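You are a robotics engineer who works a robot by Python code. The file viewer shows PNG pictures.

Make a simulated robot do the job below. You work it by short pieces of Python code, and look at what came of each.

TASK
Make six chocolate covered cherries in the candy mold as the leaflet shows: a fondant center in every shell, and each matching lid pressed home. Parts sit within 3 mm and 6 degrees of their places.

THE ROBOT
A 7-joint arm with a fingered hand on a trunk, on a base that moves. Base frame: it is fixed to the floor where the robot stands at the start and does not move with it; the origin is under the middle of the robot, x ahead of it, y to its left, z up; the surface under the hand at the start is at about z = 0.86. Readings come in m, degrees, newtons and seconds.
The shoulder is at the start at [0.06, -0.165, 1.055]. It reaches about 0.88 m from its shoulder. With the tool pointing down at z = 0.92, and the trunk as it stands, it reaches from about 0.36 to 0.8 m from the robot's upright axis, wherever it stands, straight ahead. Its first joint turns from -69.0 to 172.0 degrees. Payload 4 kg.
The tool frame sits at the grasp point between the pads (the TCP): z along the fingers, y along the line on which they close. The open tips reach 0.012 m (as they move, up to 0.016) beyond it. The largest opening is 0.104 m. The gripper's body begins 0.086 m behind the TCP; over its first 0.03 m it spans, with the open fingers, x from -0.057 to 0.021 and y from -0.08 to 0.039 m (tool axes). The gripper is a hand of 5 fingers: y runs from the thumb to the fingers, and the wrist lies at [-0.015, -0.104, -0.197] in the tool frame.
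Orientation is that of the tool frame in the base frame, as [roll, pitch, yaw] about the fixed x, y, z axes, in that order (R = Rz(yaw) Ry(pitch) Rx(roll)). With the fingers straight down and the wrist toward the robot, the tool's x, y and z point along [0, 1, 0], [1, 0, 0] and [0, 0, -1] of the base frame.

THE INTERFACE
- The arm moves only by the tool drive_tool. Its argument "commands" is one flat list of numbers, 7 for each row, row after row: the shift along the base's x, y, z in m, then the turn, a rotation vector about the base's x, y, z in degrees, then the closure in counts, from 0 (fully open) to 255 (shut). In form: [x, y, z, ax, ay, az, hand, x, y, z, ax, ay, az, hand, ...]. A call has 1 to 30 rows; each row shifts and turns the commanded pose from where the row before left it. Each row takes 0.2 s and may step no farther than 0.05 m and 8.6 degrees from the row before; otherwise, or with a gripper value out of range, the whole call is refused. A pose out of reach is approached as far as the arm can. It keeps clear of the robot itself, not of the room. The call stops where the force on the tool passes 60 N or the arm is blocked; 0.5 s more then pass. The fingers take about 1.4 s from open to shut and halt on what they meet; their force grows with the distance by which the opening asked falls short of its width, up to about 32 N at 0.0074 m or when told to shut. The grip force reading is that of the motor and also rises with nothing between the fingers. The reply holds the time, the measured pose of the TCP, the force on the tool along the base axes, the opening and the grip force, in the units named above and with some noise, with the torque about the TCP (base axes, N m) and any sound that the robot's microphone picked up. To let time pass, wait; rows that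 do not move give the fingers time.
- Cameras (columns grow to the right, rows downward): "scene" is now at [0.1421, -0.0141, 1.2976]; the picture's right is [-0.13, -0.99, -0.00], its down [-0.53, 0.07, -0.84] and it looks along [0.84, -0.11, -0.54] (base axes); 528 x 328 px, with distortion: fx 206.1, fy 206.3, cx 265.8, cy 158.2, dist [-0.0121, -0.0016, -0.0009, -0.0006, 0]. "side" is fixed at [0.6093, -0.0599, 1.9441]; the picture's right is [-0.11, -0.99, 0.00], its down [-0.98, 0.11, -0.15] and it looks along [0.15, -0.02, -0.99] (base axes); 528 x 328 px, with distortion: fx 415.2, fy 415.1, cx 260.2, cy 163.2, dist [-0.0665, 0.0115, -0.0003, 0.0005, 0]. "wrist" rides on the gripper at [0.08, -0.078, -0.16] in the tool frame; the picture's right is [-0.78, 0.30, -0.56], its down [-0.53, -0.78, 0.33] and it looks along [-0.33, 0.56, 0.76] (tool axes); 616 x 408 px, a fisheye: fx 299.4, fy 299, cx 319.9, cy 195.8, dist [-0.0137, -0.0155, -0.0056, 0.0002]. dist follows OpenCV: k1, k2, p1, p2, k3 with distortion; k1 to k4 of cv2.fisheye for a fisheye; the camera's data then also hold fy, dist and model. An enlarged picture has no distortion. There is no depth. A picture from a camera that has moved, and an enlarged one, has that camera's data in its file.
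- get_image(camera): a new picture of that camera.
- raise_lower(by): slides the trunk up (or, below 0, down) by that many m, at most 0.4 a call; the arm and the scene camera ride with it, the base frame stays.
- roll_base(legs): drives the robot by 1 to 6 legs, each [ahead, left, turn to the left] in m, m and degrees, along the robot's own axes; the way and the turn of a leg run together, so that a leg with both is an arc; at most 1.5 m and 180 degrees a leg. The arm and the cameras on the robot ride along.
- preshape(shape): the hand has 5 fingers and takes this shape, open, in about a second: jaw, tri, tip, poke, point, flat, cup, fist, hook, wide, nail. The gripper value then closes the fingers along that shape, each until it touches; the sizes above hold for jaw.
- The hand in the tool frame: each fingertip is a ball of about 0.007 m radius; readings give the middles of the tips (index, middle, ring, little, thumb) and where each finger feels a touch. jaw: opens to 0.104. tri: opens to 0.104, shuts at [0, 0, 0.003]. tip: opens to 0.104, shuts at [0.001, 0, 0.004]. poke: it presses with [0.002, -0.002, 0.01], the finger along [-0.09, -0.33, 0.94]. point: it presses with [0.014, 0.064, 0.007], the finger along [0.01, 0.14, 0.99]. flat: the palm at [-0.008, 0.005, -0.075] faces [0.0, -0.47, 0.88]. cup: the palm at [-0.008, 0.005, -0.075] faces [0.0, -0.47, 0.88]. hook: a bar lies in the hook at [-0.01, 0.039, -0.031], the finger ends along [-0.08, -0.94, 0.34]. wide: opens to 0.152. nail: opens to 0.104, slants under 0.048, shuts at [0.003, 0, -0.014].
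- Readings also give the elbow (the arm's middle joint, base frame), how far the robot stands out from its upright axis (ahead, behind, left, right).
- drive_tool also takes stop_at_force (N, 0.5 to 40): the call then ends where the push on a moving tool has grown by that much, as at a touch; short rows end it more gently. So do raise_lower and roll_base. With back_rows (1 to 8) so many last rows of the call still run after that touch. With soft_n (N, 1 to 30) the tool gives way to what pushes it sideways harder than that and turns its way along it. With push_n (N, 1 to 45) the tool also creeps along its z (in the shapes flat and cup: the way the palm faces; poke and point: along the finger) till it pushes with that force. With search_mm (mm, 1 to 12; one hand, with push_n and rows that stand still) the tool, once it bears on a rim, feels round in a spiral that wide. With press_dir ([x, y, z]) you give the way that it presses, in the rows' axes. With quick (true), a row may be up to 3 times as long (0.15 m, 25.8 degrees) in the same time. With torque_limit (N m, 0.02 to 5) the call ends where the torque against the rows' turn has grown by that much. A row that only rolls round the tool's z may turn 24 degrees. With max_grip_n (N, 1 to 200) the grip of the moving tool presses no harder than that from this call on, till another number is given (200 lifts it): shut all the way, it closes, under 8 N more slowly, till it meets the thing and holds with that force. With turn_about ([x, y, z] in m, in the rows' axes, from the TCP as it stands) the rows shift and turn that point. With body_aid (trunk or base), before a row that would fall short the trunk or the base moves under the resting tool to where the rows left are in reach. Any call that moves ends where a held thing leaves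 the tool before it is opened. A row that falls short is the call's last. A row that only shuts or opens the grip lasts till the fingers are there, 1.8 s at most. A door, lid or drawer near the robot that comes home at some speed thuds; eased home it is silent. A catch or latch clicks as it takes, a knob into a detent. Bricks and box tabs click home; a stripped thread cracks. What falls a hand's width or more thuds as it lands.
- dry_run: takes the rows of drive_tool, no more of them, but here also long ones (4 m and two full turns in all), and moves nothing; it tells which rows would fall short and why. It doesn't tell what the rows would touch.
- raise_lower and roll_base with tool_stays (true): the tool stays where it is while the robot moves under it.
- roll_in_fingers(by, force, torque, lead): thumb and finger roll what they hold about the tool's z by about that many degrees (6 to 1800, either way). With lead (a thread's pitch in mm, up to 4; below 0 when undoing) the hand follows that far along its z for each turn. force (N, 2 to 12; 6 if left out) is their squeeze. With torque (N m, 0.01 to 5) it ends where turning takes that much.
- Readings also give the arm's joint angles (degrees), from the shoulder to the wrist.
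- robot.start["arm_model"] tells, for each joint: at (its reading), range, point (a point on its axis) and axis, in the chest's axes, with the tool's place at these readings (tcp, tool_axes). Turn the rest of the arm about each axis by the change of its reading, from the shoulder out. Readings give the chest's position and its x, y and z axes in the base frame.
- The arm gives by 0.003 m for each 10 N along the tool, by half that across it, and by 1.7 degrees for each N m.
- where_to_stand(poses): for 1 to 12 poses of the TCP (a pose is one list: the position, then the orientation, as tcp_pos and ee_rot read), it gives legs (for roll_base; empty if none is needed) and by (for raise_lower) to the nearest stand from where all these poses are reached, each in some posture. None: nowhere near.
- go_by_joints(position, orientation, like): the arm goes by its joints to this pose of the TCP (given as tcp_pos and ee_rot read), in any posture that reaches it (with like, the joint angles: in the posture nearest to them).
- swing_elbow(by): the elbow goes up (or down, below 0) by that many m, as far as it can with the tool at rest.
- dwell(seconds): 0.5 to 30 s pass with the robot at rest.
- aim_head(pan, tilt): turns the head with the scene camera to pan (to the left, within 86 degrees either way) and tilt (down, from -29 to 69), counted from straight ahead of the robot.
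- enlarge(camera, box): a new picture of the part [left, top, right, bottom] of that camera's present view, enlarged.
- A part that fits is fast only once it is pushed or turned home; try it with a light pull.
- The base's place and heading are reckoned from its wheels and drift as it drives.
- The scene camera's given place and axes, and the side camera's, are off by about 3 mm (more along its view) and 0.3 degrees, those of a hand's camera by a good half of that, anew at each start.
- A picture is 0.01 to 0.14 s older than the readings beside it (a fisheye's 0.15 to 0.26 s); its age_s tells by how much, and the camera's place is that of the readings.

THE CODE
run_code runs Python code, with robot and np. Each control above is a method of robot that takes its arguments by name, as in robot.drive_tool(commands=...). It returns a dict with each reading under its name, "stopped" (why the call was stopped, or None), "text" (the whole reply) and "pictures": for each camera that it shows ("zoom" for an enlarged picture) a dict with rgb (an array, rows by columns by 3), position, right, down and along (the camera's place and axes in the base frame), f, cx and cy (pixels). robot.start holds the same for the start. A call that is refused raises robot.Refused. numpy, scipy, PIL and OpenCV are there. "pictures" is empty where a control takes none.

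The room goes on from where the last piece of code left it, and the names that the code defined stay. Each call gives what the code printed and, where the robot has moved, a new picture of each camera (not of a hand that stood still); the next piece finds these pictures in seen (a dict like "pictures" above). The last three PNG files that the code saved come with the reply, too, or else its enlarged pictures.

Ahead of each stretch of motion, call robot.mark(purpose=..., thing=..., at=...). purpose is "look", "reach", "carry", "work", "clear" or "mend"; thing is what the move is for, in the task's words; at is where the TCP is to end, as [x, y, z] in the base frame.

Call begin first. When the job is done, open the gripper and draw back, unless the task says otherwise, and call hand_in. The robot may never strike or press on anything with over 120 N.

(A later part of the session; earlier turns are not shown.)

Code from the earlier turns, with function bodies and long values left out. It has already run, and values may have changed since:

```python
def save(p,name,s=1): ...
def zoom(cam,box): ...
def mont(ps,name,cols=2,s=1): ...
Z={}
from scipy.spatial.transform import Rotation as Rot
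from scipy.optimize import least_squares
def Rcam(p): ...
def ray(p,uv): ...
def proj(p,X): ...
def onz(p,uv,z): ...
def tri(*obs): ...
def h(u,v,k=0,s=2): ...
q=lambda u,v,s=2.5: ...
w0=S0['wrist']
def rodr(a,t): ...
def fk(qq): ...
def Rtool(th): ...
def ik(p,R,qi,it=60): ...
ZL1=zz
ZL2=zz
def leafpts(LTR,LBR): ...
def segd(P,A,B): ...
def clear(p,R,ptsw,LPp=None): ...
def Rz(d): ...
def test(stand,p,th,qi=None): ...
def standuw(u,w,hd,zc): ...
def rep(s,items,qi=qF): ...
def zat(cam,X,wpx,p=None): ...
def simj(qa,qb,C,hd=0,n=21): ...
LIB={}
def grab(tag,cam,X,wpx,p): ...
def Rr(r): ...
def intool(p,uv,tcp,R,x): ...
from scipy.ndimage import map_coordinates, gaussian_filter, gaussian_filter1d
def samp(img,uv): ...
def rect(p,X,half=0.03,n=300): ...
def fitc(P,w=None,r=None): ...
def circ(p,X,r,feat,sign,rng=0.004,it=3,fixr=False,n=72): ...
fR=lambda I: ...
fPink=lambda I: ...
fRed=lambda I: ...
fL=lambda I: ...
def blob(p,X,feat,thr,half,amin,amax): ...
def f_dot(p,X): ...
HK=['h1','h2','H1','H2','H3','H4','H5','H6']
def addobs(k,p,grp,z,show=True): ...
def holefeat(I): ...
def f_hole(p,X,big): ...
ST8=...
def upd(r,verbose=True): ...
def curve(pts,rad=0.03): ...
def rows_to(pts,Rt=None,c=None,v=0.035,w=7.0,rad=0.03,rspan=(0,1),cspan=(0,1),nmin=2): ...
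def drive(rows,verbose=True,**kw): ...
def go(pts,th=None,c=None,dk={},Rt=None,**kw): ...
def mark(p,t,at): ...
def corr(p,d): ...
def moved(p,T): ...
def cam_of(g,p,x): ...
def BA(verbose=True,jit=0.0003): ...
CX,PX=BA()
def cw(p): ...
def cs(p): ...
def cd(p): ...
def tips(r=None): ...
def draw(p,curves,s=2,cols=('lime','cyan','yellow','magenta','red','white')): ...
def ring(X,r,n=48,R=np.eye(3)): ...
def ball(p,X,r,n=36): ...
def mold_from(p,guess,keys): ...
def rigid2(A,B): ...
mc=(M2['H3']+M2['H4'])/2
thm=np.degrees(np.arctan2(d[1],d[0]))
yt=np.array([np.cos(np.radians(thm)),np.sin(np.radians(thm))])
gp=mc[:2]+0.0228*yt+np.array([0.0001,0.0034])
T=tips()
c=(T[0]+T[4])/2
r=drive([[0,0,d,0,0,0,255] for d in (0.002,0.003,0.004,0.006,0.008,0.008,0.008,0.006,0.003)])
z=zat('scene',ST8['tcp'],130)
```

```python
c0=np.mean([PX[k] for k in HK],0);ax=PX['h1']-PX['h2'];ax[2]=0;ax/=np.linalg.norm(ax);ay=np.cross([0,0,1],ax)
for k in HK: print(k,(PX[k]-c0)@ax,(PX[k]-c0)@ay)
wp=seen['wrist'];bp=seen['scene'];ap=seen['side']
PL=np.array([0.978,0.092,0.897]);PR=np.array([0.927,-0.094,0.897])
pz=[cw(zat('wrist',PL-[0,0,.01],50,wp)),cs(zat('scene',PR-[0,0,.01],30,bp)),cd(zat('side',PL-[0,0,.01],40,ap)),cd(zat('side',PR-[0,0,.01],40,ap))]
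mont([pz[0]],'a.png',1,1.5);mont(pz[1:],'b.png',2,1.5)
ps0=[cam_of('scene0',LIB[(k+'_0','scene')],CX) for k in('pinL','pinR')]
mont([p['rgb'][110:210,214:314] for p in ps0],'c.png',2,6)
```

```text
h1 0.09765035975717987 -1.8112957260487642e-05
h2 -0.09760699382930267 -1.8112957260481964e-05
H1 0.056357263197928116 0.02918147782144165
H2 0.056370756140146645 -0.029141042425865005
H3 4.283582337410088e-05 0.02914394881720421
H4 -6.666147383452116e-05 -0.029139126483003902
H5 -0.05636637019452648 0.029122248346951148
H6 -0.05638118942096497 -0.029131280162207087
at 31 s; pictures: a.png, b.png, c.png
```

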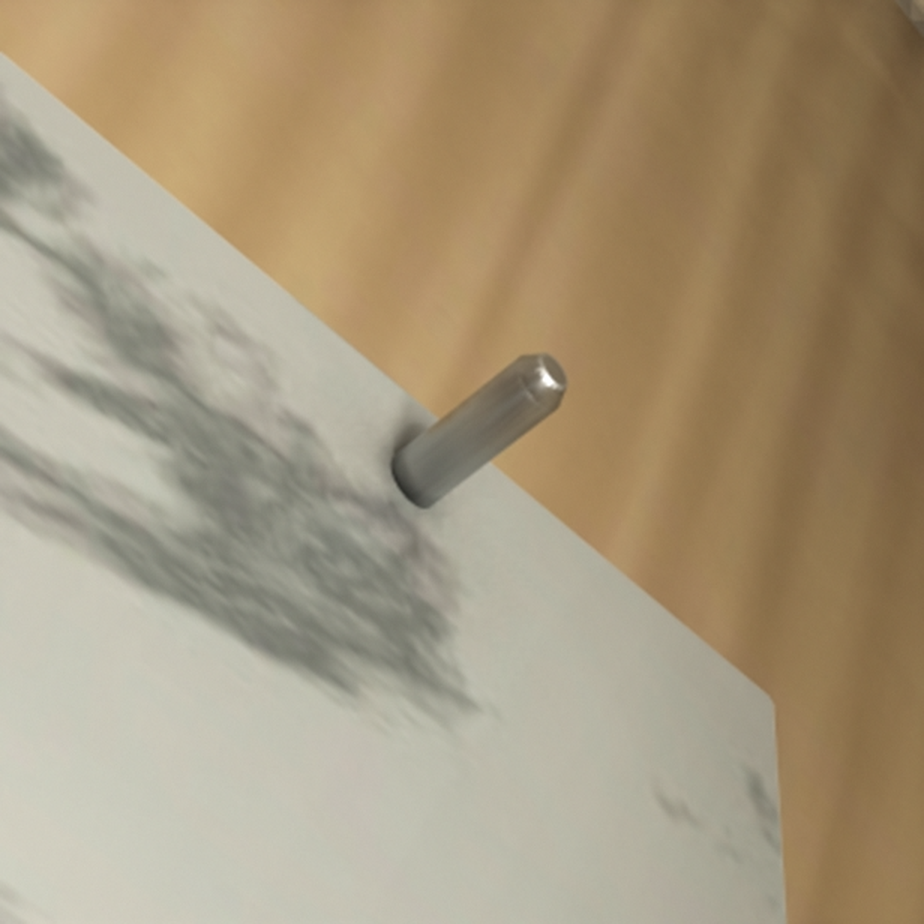

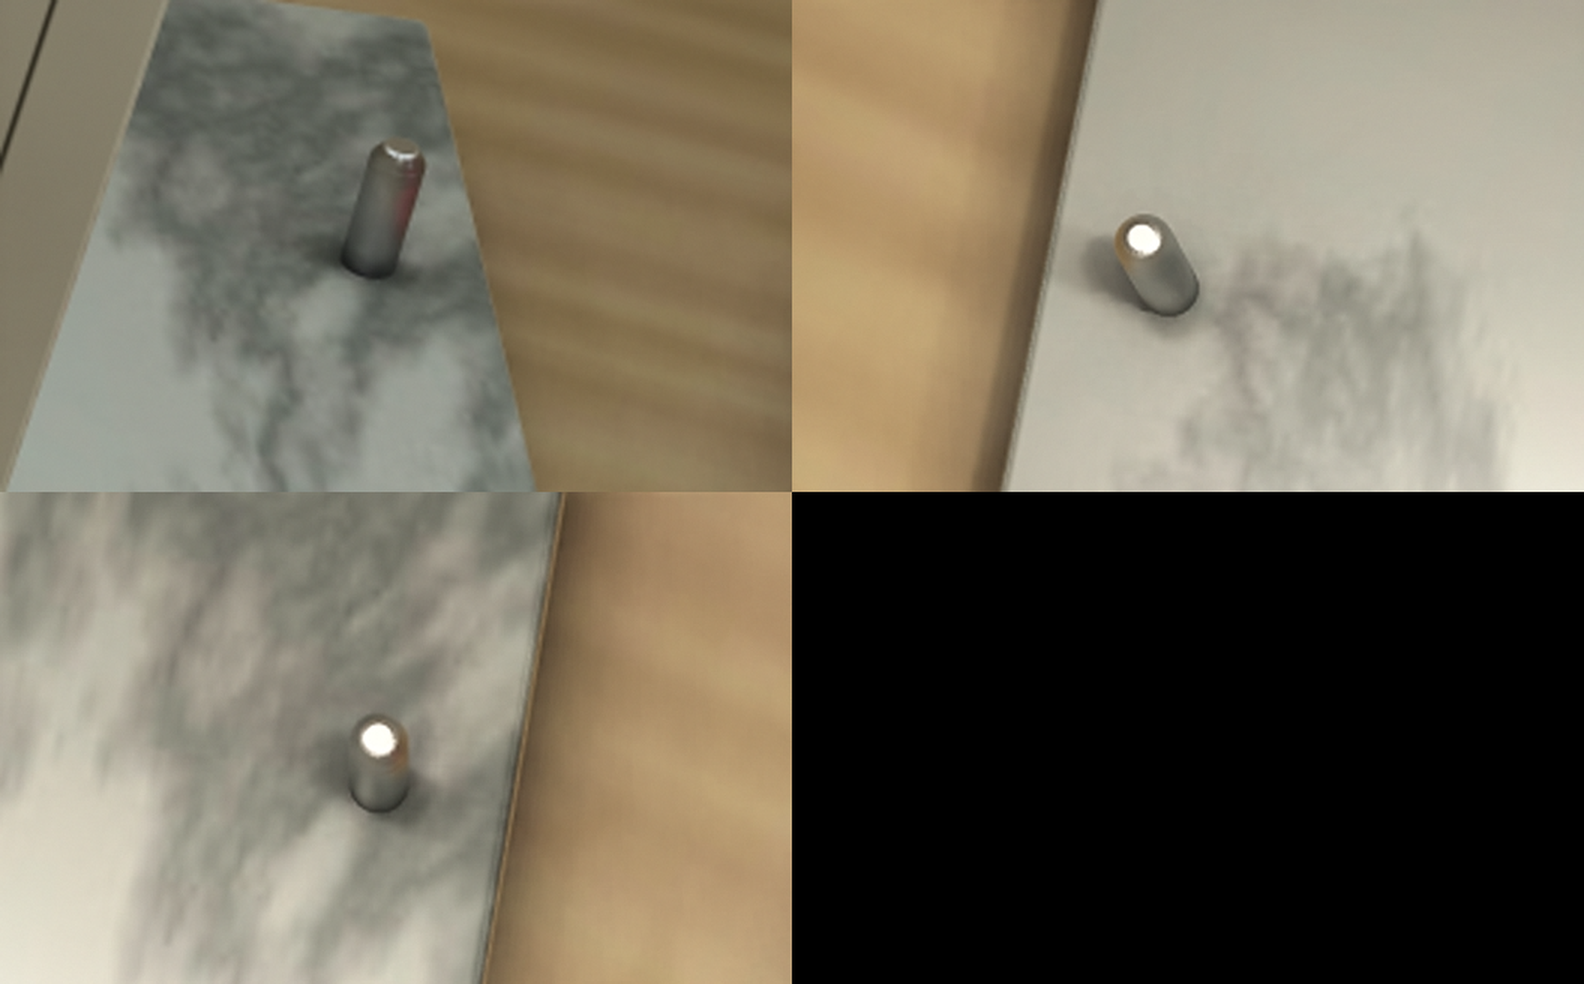

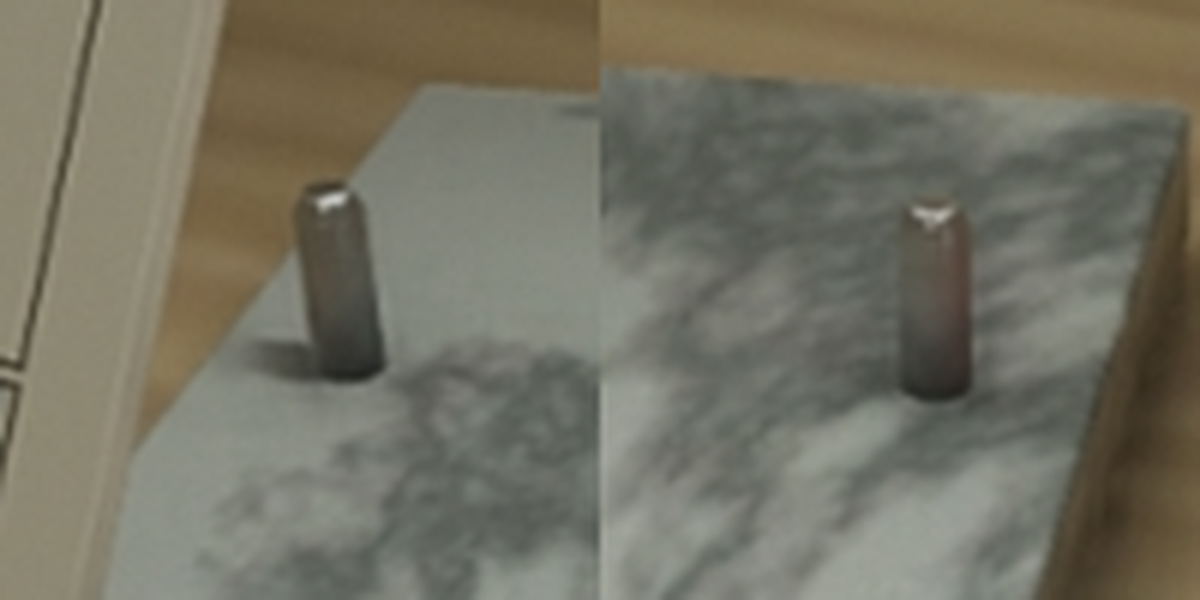

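```python
def m15(u,v,col=0,row=0,s=1.5,w=528,hh=328): return ((u+.5)/s-.5-col*w,(v+.5)/s-.5-row*hh)
def c6(u,v,col): return ((u-600*col+.5)/6-.5+214,(v+.5)/6-.5+110)
PLt,e=tri((pz[0],m15(550,371)),(pz[2],m15(1143.5,238,1)),(ps0[0],c6(326,189,0)));print(PLt,e)
PRt,e=tri((pz[1],m15(401,146)),(pz[3],m15(378.5,739,0,1)),(ps0[1],c6(934,203,1)));print(PRt,e)
PLb,e=tri((pz[0],m15(418,478)),(pz[2],m15(1169,288,1)),(ps0[0],c6(349,366,0)));print(PLb,e)
PRb,e=tri((pz[1],m15(368,262)),(pz[3],m15(379,783,0,1)),(ps0[1],c6(935,385,1)));print(PRb,e)
print(np.linalg.norm(PLt-PRt),np.degrees(np.arctan2(*(PLt-PRt)[1::-1])))
MM={'h1':(0.09763,0),'h2':(-0.09763,0),'H1':(0.05637,0.02914),'H2':(0.05637,-0.02914),'H3':(0,0.02914),'H4':(0,-0.02914),'H5':(-0.05637,0.02914),'H6':(-0.05637,-0.02914)}
MM={k:np.r_[v,0] for k,v in MM.items()}
def edgepts(p,F,Pw,Nw,rng,sign,thr=0.25):
    """3D points, 3D outward normals -> image points of strongest edge"""
    rr=np.linspace(-rng,rng,41);n=len(Pw);H,Wd=F.shape[:2]
    uv=proj(p,(Pw[:,None]+Nw[:,None]*rr[None,:,None]).reshape(-1,3)).reshape(n,41,2)
    ok=((uv[...,0]>1)&(uv[...,0]<Wd-2)&(uv[...,1]>1)&(uv[...,1]<H-2)).all(1)
    g=gaussian_filter1d(samp(F,uv),1.0,axis=1,order=1)
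    g=np.linalg.norm(g,axis=-1) if g.ndim==3 else (sign*g if sign else np.abs(g))
    j=g.argmax(1);ok&=(j>0)&(j<40);j=np.clip(j,1,39);i=np.arange(n);gm=g[i,j]
    den=g[i,j-1]-2*gm+g[i,j+1];off=np.clip(0.5*(g[i,j-1]-g[i,j+1])/np.where(np.abs(den)<1e-9,-1e-9,den),-1,1)
    if ok.any(): ok&=gm>thr*np.percentile(gm[ok],80)
    return Pw+Nw*(rr[j]+off*(rr[1]-rr[0]))[:,None],ok
def fit_mold(views,c,Rm,rngs=(0.005,0.003,0.0015,0.001),keys=HK,flat=False):
    Fs=[gaussian_filter(fPink(p['rgb'].astype(float)),0.7) for p in views];an=np.linspace(0,2*np.pi,40,endpoint=False);D=np.c_[np.cos(an),np.sin(an),0*an]
    for rng in rngs:
        dat=[]
        for p,F in zip(views,Fs):
            for k in keys:
                r_=0.01683 if k[0]=='H' else 0.00482
                E,ok=edgepts(p,F,c+(MM[k]+D*r_)@Rm.T,D@Rm.T,min(rng,r_*0.8),1)
                for X in E[ok]: dat.append(np.r_[p['position'],X-p['position'],MM[k],r_])
        dat=np.array(dat)
        def f(x):
            R2=Rot.from_rotvec(x[3:]*([0,0,1] if flat else 1)).as_matrix()@Rm;o=(dat[:,:3]-c-x[:3]*([1,1,0] if flat else 1))@R2;d=dat[:,3:6]@R2
            Y=o-d*(o[:,2]/d[:,2])[:,None];return (np.linalg.norm(Y-dat[:,6:9],axis=1)-dat[:,9])*1e3
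        s=least_squares(f,np.zeros(6),loss='cauchy',f_scale=max(0.15,rng*150),x_scale=[1e-3]*3+[1e-2]*3);res=f(s.x)
        c=c+s.x[:3];Rm=Rot.from_rotvec(s.x[3:]).as_matrix()@Rm
    print('mold',c,Rot.from_matrix(Rm).as_euler('xyz',degrees=True),'inl',(np.abs(res)<0.3).sum(),len(res))
    return c,Rm
cg=np.r_[mc[:2],0.8689+0.0465];Rg=Rz(thm-90)
def wviews(c,Rm,wp): return [cw(zat('wrist',c+Rm@np.array(o),w_,wp)) for o,w_ in(((-0.07,0,0),170),((0.0,0.01,0),130),((0.08,-0.015,0),110))]
wv=wviews(cg,Rg,wp);cM,RM=fit_mold(wv,cg,Rg)
sv=[cd(zat('side',cM,130,ap)),cs(zat('scene',cM,130,bp))];c2,R2=fit_mold(sv,cM,RM)
print('in tool',(cM-ST8['tcp'])@ST8['R'],(c2-ST8['tcp'])@ST8['R'])
mont([draw(p,[ring(cM+RM@MM[k],0.01683 if k[0]=='H' else 0.00482,24,RM) for k in HK],1) for p in wv+sv],'a.png',3)
```

```text
[0.9817 0.0967 0.8999] [0.9, 0.7, 0.4]
[ 0.9297 -0.091   0.8994] [0.1, 0.0, 0.1]
[0.982  0.0969 0.8783] [0.8, 0.5, 0.8]
[ 0.9302 -0.0912  0.8771] [0.3, 0.2, 0.2]
0.19474909219899772 74.51801907536607
mold [ 0.7505 -0.1972  0.9161] [ -0.0828   0.4542 -25.057 ] inl 245 289
mold [ 0.7515 -0.1975  0.916 ] [ -0.1631   0.5831 -25.1283] inl 277 459
in tool [-0.0006 -0.0276  0.0062] [-0.0017 -0.0275  0.0063]
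at 31 s; pictures: a.png
```

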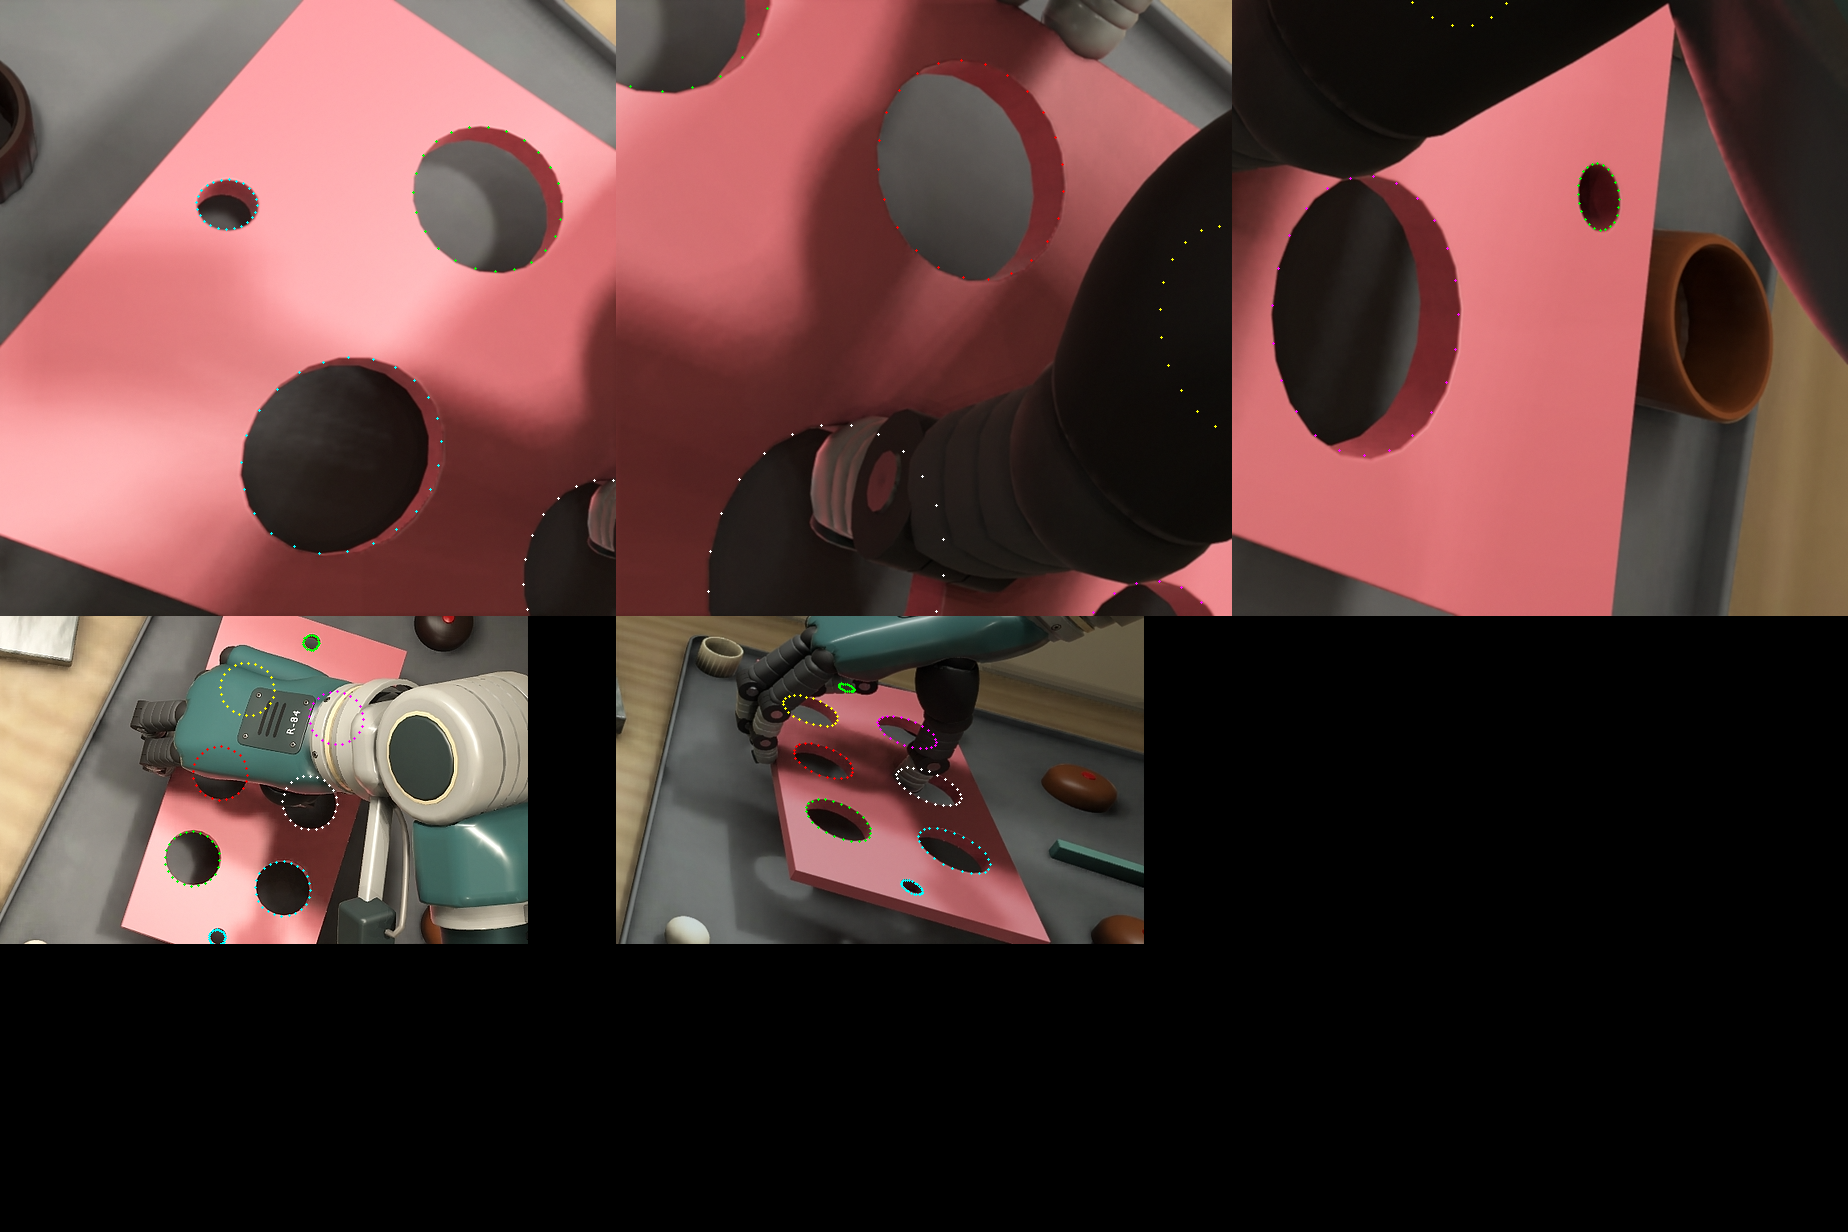

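```python
LTR,e=tri((cd(ZL1),h(515,195)),(cam_of('scene0',ZL2,CX),h(553,70)),(cam_of('wrist0',w0,CX),h(673,63)));print(LTR,e)
LBR,e=tri((cd(ZL1),h(426,599)),(cam_of('scene0',ZL2,CX),h(438,616)),(cam_of('wrist0',w0,CX),h(333,331)));print(LBR,e)
LP=leafpts(LTR,LBR)
def simrows(rows,step=1,verbose=True):
    r=ST8['r'];C=np.array(r['chest position']);Rc=np.array(r['chest axes']).T;qq=np.array(r['joint angles']);p=ST8['tcp'].copy();R=ST8['R'].copy();worst={}
    t_,R_,_,_=fk(qq);off=p-(Rc@t_+C)
    for i,row in enumerate(rows):
        p=p+row[:3];R=Rot.from_rotvec(row[3:6],degrees=True).as_matrix()@R
        qq,e,pts=ik(Rc.T@(p-C-off),Rc.T@R,qq,it=10);pw=pts@Rc.T+C;c=clear(p,R,pw);c['-err']=-e
        for k,v in c.items(): worst[k]=min(worst.get(k,1),v)
        if verbose and (i%step==0 or i==len(rows)-1): print(i,p.round(3),qq.round(0),pw[3].round(2),{k:round(float(v),3) for k,v in c.items()})
    return {k:round(float(v),3) for k,v in worst.items()},qq.round(0)
PC=(PLt+PRt)/2;pa=np.degrees(np.arctan2(*(PLt-PRt)[1::-1]))
Rgoal=Rz(pa-180);Rt=Rgoal@R2.T@ST8['R'];off=(c2-ST8['tcp'])@ST8['R']
tgt=np.r_[PC[:2],0.8995+0.0083+0.006]-Rt@off;print(tgt,Rot.from_matrix(Rt).as_euler('xyz',degrees=True))
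rows=rows_to([[0.80,-0.17,0.94],[0.93,-0.08,0.94],[*tgt[:2],0.938],tgt],Rt,v=0.022,w=5.5,rad=0.05,rspan=(0,0.85));print(len(rows))
print(simrows(rows,2));print(robot.dry_run(commands=[float(x) for x in rows.ravel()])['text'])
```

```text
[0.7389 0.0425 1.122 ] [1.3, 1.3, 2.0]
[0.6156 0.1263 0.8619] [1.4, 1.1, 2.4]
[ 0.9826 -0.0028  0.9202] [179.8372   0.6832  74.5443]
20
0 [ 0.766 -0.172  0.924] [ 71.  81. -54.  78. 116. -87. -59.] [ 0.42 -0.25  1.04] {'up': 0.288, 'fore': 0.263, 'wr': 0.253, 'hand': 0.206, 'cam': 0.243, '-err': -0.0}
2 [ 0.792 -0.169  0.935] [ 73.  78. -54.  76. 110. -84. -50.] [ 0.43 -0.25  1.04] {'up': 0.284, 'fore': 0.253, 'wr': 0.243, 'hand': 0.207, 'cam': 0.214, '-err': -0.0}
4 [ 0.822 -0.154  0.939] [ 75.  75. -55.  78. 104. -79. -37.] [ 0.45 -0.24  1.04] {'up': 0.279, 'fore': 0.228, 'wr': 0.219, 'hand': 0.2, 'cam': 0.171, '-err': -0.0}
6 [ 0.85  -0.135  0.94 ] [ 76.  72. -56.  79.  96. -75. -23.] [ 0.47 -0.24  1.04] {'up': 0.273, 'fore': 0.198, 'wr': 0.188, 'hand': 0.185, 'cam': 0.126, '-err': -0.0}
8 [ 0.878 -0.116  0.94 ] [ 78.  69. -58.  80.  86. -73.  -8.] [ 0.49 -0.22  1.03] {'up': 0.263, 'fore': 0.166, 'wr': 0.156, 'hand': 0.163, 'cam': 0.088, '-err': -0.0}
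10 [ 0.905 -0.097  0.94 ] [ 80.  64. -60.  80.  77. -73.   6.] [ 0.51 -0.21  1.03] {'up': 0.249, 'fore': 0.134, 'wr': 0.125, 'hand': 0.135, 'cam': 0.068, '-err': -0.0}
12 [ 0.93  -0.074  0.94 ] [ 82.  59. -63.  78.  68. -75.  21.] [ 0.54 -0.19  1.04] {'up': 0.229, 'fore': 0.102, 'wr': 0.097, 'hand': 0.107, 'cam': 0.074, '-err': -0.0}
14 [ 0.951 -0.048  0.939] [ 84.  52. -65.  76.  60. -78.  34.] [ 0.56 -0.16  1.04] {'up': 0.203, 'fore': 0.071, 'wr': 0.076, 'hand': 0.086, 'cam': 0.082, '-err': -0.0}
16 [ 0.97  -0.021  0.938] [ 85.  46. -67.  72.  54. -81.  42.] [ 0.59 -0.14  1.04] {'up': 0.172, 'fore': 0.046, 'wr': 0.069, 'hand': 0.079, 'cam': 0.087, '-err': -0.0}
18 [ 0.983 -0.003  0.924] [ 85.  43. -67.  69.  53. -80.  44.] [ 0.6  -0.12  1.04] {'up': 0.155, 'fore': 0.04, 'wr': 0.068, 'hand': 0.078, 'cam': 0.089, '-err': -0.0}
19 [ 0.983 -0.003  0.92 ] [ 84.  43. -68.  70.  53. -79.  44.] [ 0.6  -0.12  1.04] {'up': 0.156, 'fore': 0.041, 'wr': 0.068, 'hand': 0.078, 'cam': 0.09, '-err': -0.0}
({'up': 0.155, 'fore': 0.04, 'wr': 0.068, 'hand': 0.078, 'cam': 0.068, '-err': -0.0}, array([ 84.,  43., -68.,  70.,  53., -79.,  44.]))
every row is in reach
fingertips at the last pose, as now bent (base frame): [[1.02, -0.005, 0.916], [1.015, -0.021, 0.916], [0.973, -0.025, 0.986], [0.967, -0.036, 0.99], [0.939, 0.009, 0.917]]
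at 31 s; pictures: scene, wrist, side
```

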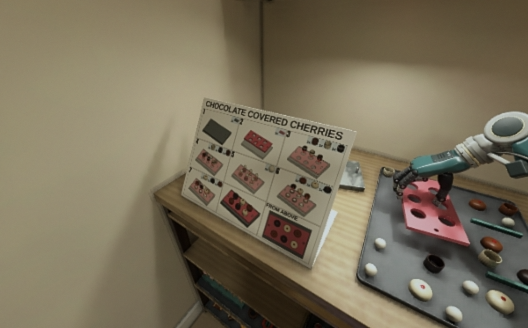

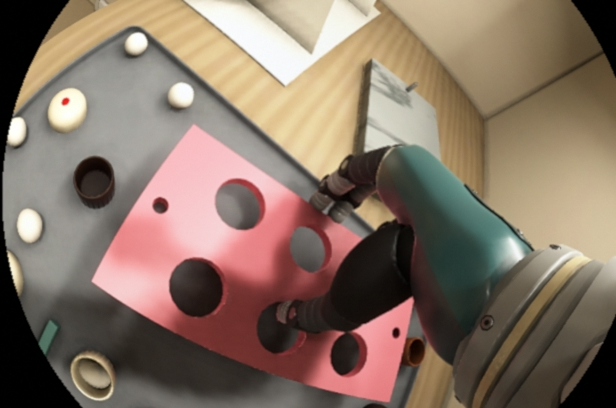

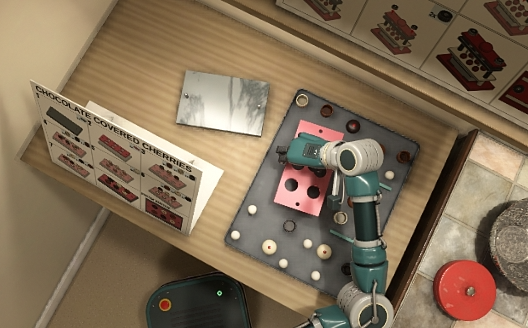

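```python
mark('carry','candy mold',tgt-[0,0,0.028])
r=drive(rows);print(r['fingertips'])
cg=ST8['tcp']+ST8['R']@off;wp=seen['wrist'];ap=seen['side']
wv=wviews(cg,Rgoal,wp);cM,RM=fit_mold(wv,cg,Rgoal)
sv=[cd(zat('side',cM+RM@np.array([d,0,0]),80,ap)) for d in(-0.06,0.06)];c2,R2=fit_mold(sv,cM,RM)
print('in tool',(cM-ST8['tcp'])@ST8['R'],(c2-ST8['tcp'])@ST8['R'])
mont([draw(p,[ring(PLt,0.0025,12),ring(PRt,0.0025,12)]+[ring(cM+RM@MM[k],0.01683 if k[0]=='H' else 0.00482,24,RM) for k in HK],1) for p in wv+sv],'a.png',3)
```

```text
t 35.5 tcp [0.9833, -0.0037, 0.9198] rot [-179.8, 0.6, 74.6] F [-0.3, 0.4, -2.2] gap 0.065 gf 8.6 q [84.9, 43.6, -68.2, 69.8, 53.7, -79.3, 43.9] el [0.5925, -0.1242, 1.035] STOP: None
   > touch: [[0.0089, 0.0316, 0.0044], [-0.0092, 0.0312, 0.0044], -, -, [-0.0003, -0.0386, 0.0028]]
   > joints allow a turn about the tool's z of: [70.0, -80.0]
[[0.0081, 0.0359, 0.0037], [-0.0088, 0.0363, 0.0036], [-0.0252, -0.0037, -0.0663], [-0.0377, -0.0061, -0.0704], [0.0001, -0.0443, 0.0027]]
Traceback (most recent call last):
  File "code38", line 4, in <module>
    wv=wviews(cg,Rgoal,wp);cM,RM=fit_mold(wv,cg,Rgoal)
                                 ~~~~~~~~^^^^^^^^^^^^^
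  File "code36", line 34, in fit_mold
    s=least_squares(f,np.zeros(6),loss='cauchy',f_scale=max(0.15,rng*150),x_scale=[1e-3]*3+[1e-2]*3);res=f(s.x)
  File "code36", line 32, in f
    R2=Rot.from_rotvec(x[3:]*([0,0,1] if flat else 1)).as_matrix()@Rm;o=(dat[:,:3]-c-x[:3]*([1,1,0] if flat else 1))@R2;d=dat[:,3:6]@R2
                                                                         ~~~^^^^^^
IndexError: too many indices for array: array is 1-dimensional, but 2 were indexed
at 35 s; pictures: scene, wrist, side, 218_zoom.png, 219_zoom.png, 220_zoom.png
```

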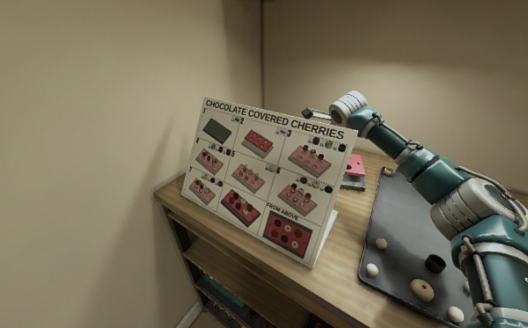

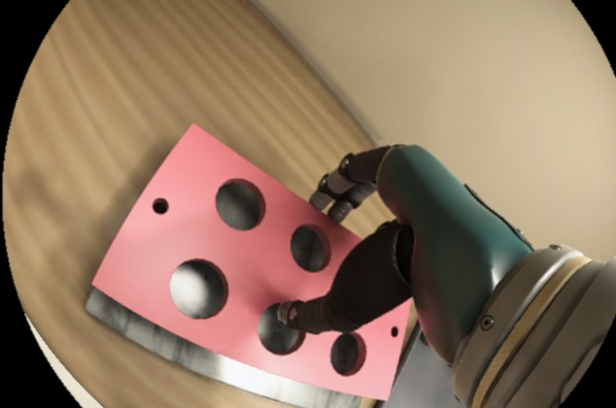

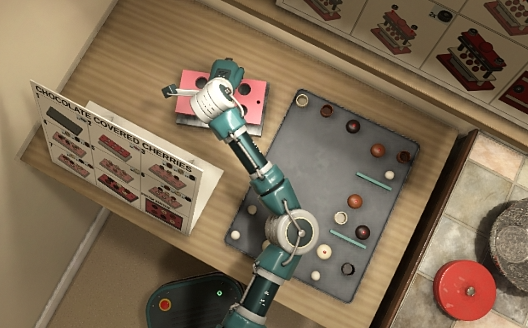

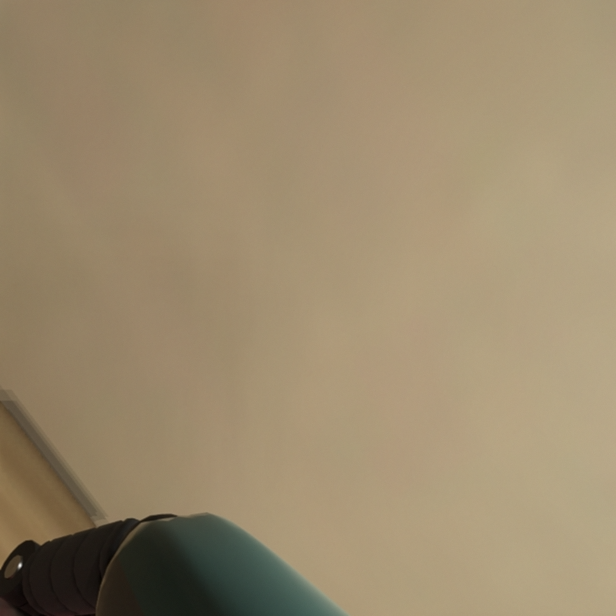

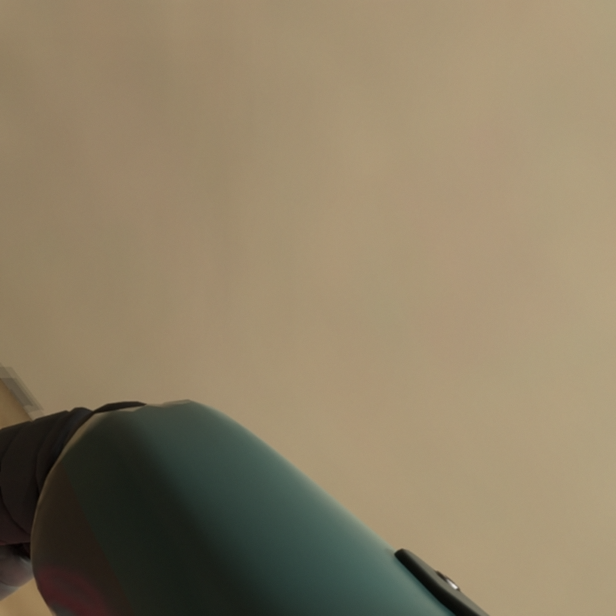

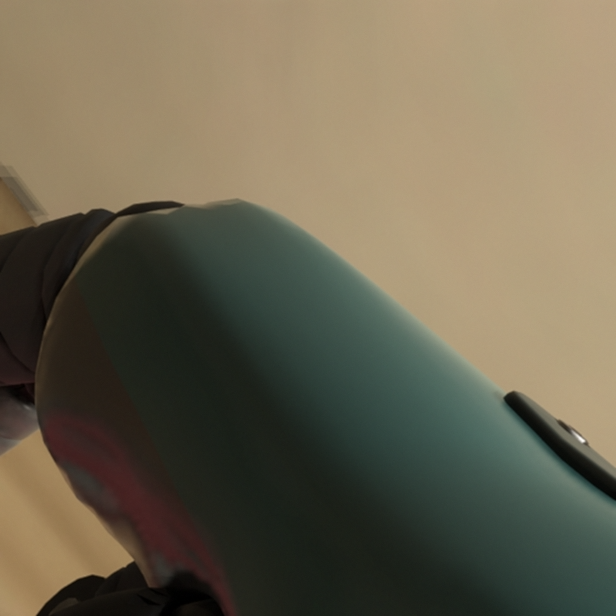

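```python
def img(c): return robot.get_image(camera=c)['pictures'][c]
wp=img('wrist');ap=img('side');bp=img('scene')
wv=wviews(cg,Rgoal,wp);cM,RM=fit_mold(wv,cg,Rgoal)
sv=[cd(zat('side',cM+RM@np.array([d,0,0]),70,ap)) for d in(-0.07,0.07)]+[cs(zat('scene',cM+RM@np.array([0.08,0,0]),40,bp))];c2,R2=fit_mold(sv,cM,RM)
print('in tool',(cM-ST8['tcp'])@ST8['R'],(c2-ST8['tcp'])@ST8['R'])
for c_,R_ in((cM,RM),(c2,R2)): print('L',(c_+R_@MM['h2']-PLt)*1e3,'R',(c_+R_@MM['h1']-PRt)*1e3)
mont([draw(p,[ring(PLt,0.0025,12),ring(PRt,0.0025,12)]+[ring(c2+R2@MM[k],0.01683 if k[0]=='H' else 0.00482,24,R2) for k in HK],1) for p in wv+sv],'a.png',3)
mont([zat('side',c2+R2@MM['h2'],25,ap),zat('side',c2+R2@MM['h1'],25,ap),zat('wrist',c2+R2@MM['h2'],60,wp)],'b.png',3)
```

```text
mold [0.9561 0.0026 0.9135] [  -0.1466    1.4699 -104.8688] inl 247 295
mold [0.9608 0.0041 0.9136] [   0.0627    2.2807 -104.6857] inl 198 285
in tool [-0.0011 -0.0278  0.0064] [ 0.0016 -0.0237  0.0063]
L [-0.5086  0.2142 16.141 ] R [ 1.388  -0.7635 11.5901]
L [ 3.8976  1.7543 17.5911] R [ 6.4205  0.7048 10.2788]
at 35 s; pictures: a.png, b.png
```

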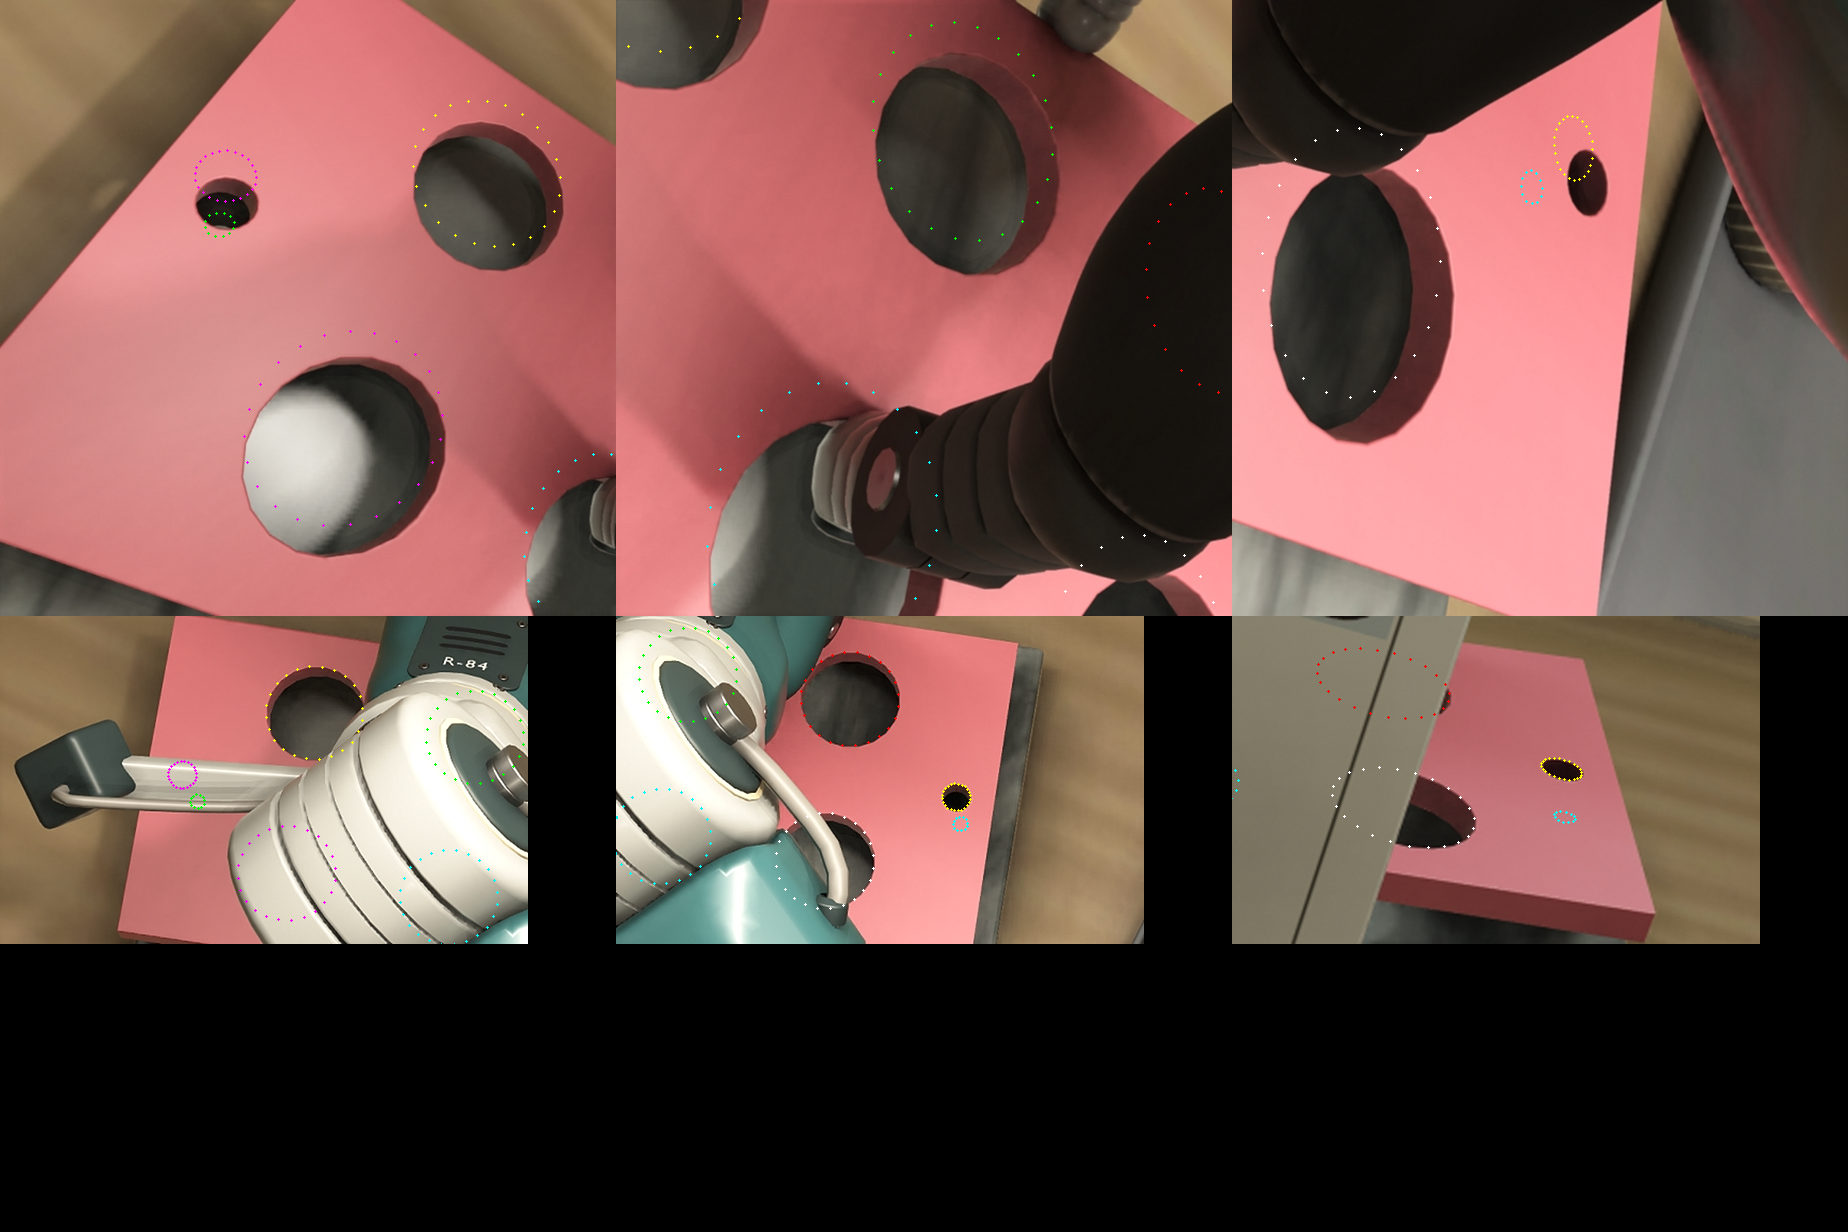

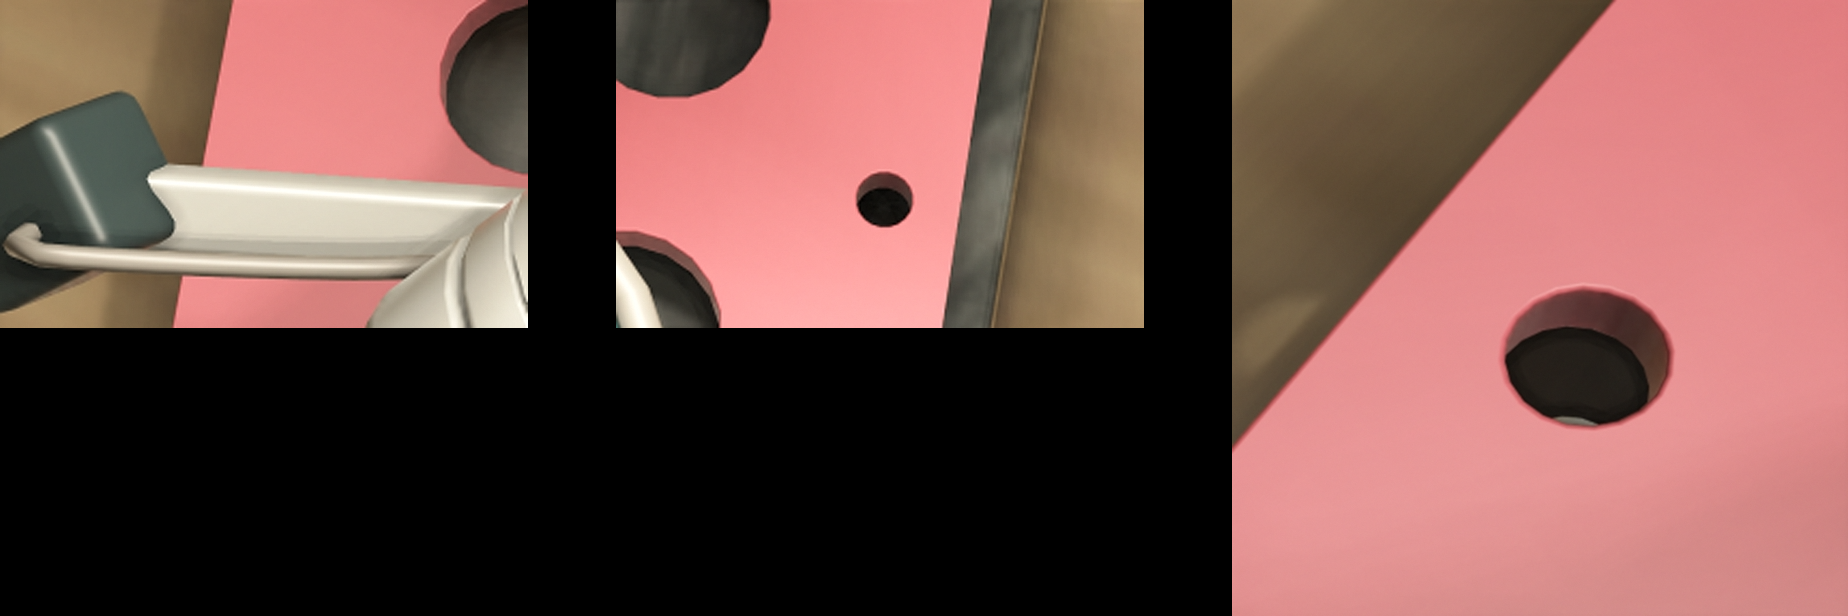

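```python
print('pinL side',onz(pz[2],m15(1143.5,238,1),0.8994),'pinR side',onz(pz[3],m15(378.5,739,0,1),0.8994))
print(tri((pz[2],m15(1143.5,238,1)),(ps0[0],c6(326,189,0))))
PLt=onz(pz[2],m15(1143.5,238,1),0.8994);PRt=onz(pz[3],m15(378.5,739,0,1),0.8994);print(np.linalg.norm(PLt-PRt))
PC=(PLt+PRt)/2;pa=np.degrees(np.arctan2(*(PLt-PRt)[1::-1]));Rgoal=Rz(pa-180);print(PC,pa)
ss=cd(Z['side_slab'])
for uv in((211,68),(894,173),(825,606),(126,496)): print((onz(ss,h(*uv),0.8773)-PC)@Rgoal)
FLc=onz(ss,h(126,496),0.8773)
z=cw(zat('wrist',FLc,70,wp));z2=cw(zat('wrist',FLc+Rgoal@np.array([0.2,0,0]),120,wp))
ln=np.array([FLc+(onz(ss,h(825,606),0.8773)-FLc)*t for t in np.linspace(0,1,80)]);ln2=np.array([FLc+(onz(ss,h(211,68),0.8773)-FLc)*t for t in np.linspace(0,1,60)])
ln3=np.array([ln[-1]+(onz(ss,h(894,173),0.8773)-ln[-1])*t for t in np.linspace(0,1,60)])
mont([draw(p,[ln,ln2,ln3],1.5) for p in(z,z2)],'a.png',2)
```

```text
pinL side [0.9826 0.0965 0.8994] pinR side [ 0.9297 -0.091   0.8994]
(array([0.9826, 0.0965, 0.8993]), [0.0, 0.0])
0.19480880933990108
[0.9561 0.0027 0.8994] 74.244193933451
[-0.115   0.0741 -0.0221]
[ 0.1145  0.0744 -0.0221]
[ 0.1153 -0.0737 -0.0221]
[-0.1148 -0.074  -0.0221]
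at 35 s; pictures: a.png
```

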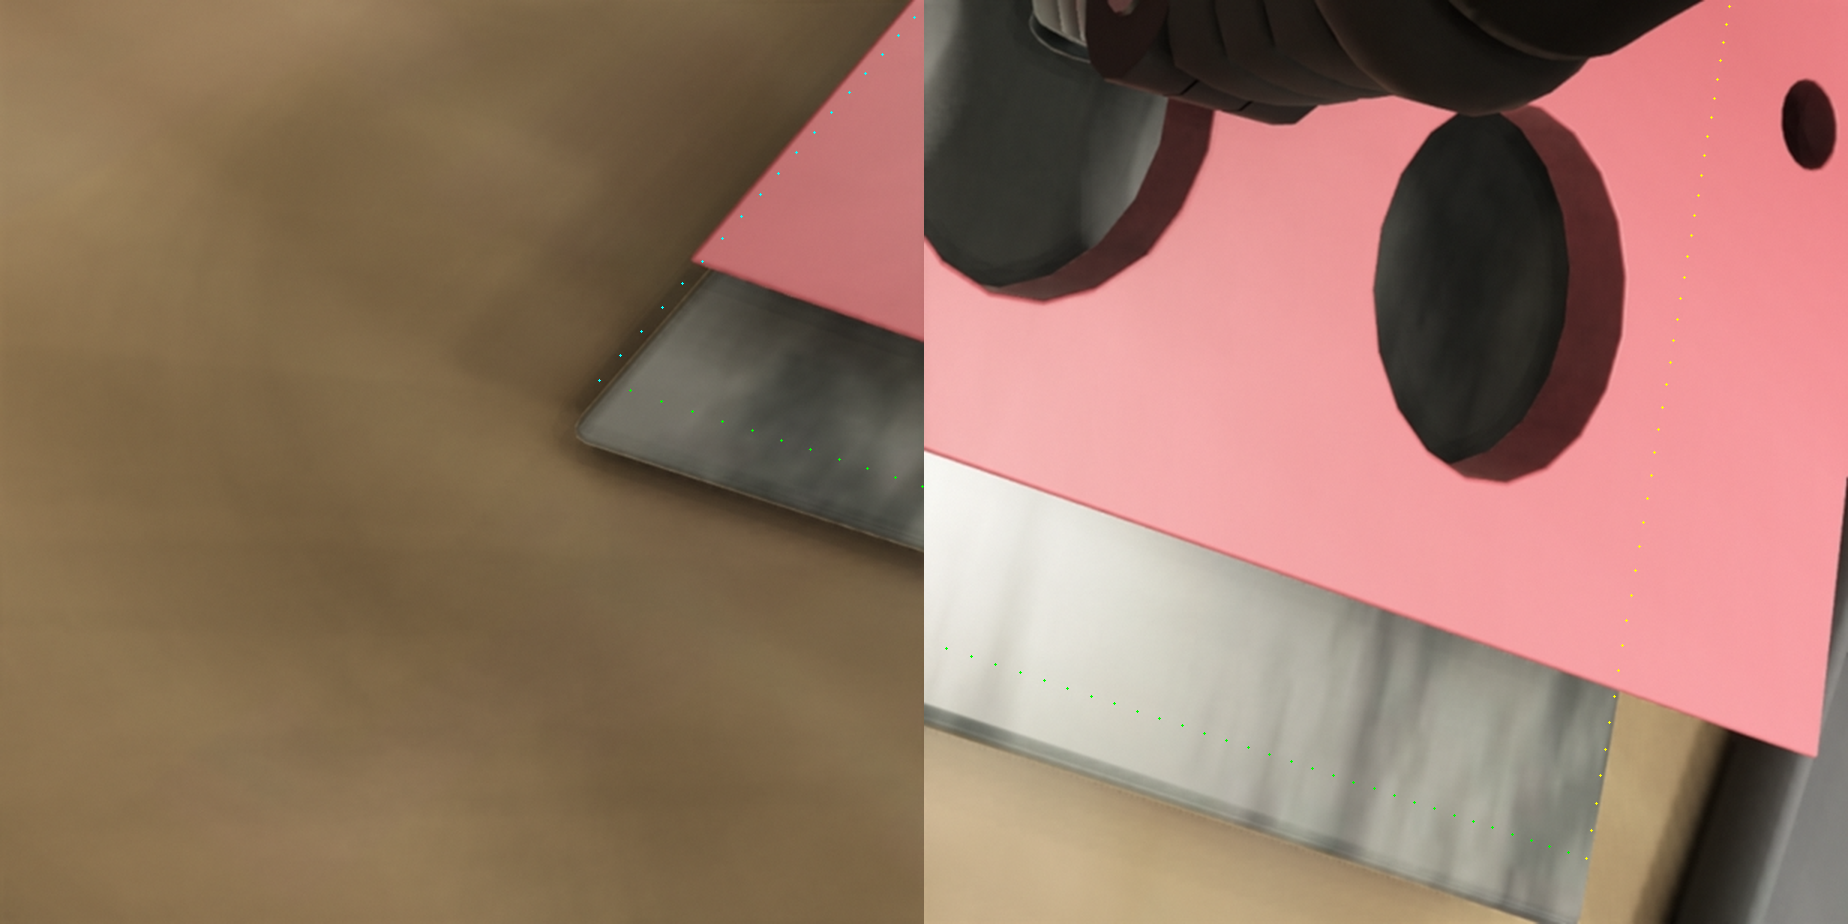

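```python
SL={k:np.r_[PC[:2],0.8773]+Rgoal@np.array([sx*0.115,sy*0.074,0]) for k,(sx,sy) in dict(FL=(-1,-1),FR=(1,-1),BL=(-1,1),BR=(1,1)).items()}
o1=onz(z,m15(577,436),0.8773);o2=onz(z2,m15(1578-924,922),0.8773)
print((SL['FL']-o1)*1e3,(SL['FR']-o2)*1e3)
Rm_,t_,an_,e_=rigid2([o1,o2],[SL['FL'],SL['FR']]);print(an_,e_)
for k,P in(('h2',PLt),('h1',PRt)):
    X=cM+RM@(MM[k]-[0,0,0.0083]);X2=c2+R2@(MM[k]-[0,0,0.0083]);print(k,(np.r_[Rm_@X[:2]+t_,X[2]]-P)*1e3,(X2-P)*1e3)
```

```text
[5.1124 0.6409 0.    ] [ 5.2478 -0.8582  0.    ]
0.13467730878032183 0.0006762750314469185
h2 [3.6409 0.7533 8.3212] [3.1    2.2696 9.7751]
h1 [ 6.8938 -0.5343  3.3123] [6.5357 1.0275 2.0049]
at 35 s; pictures: none, as the robot has not moved
```

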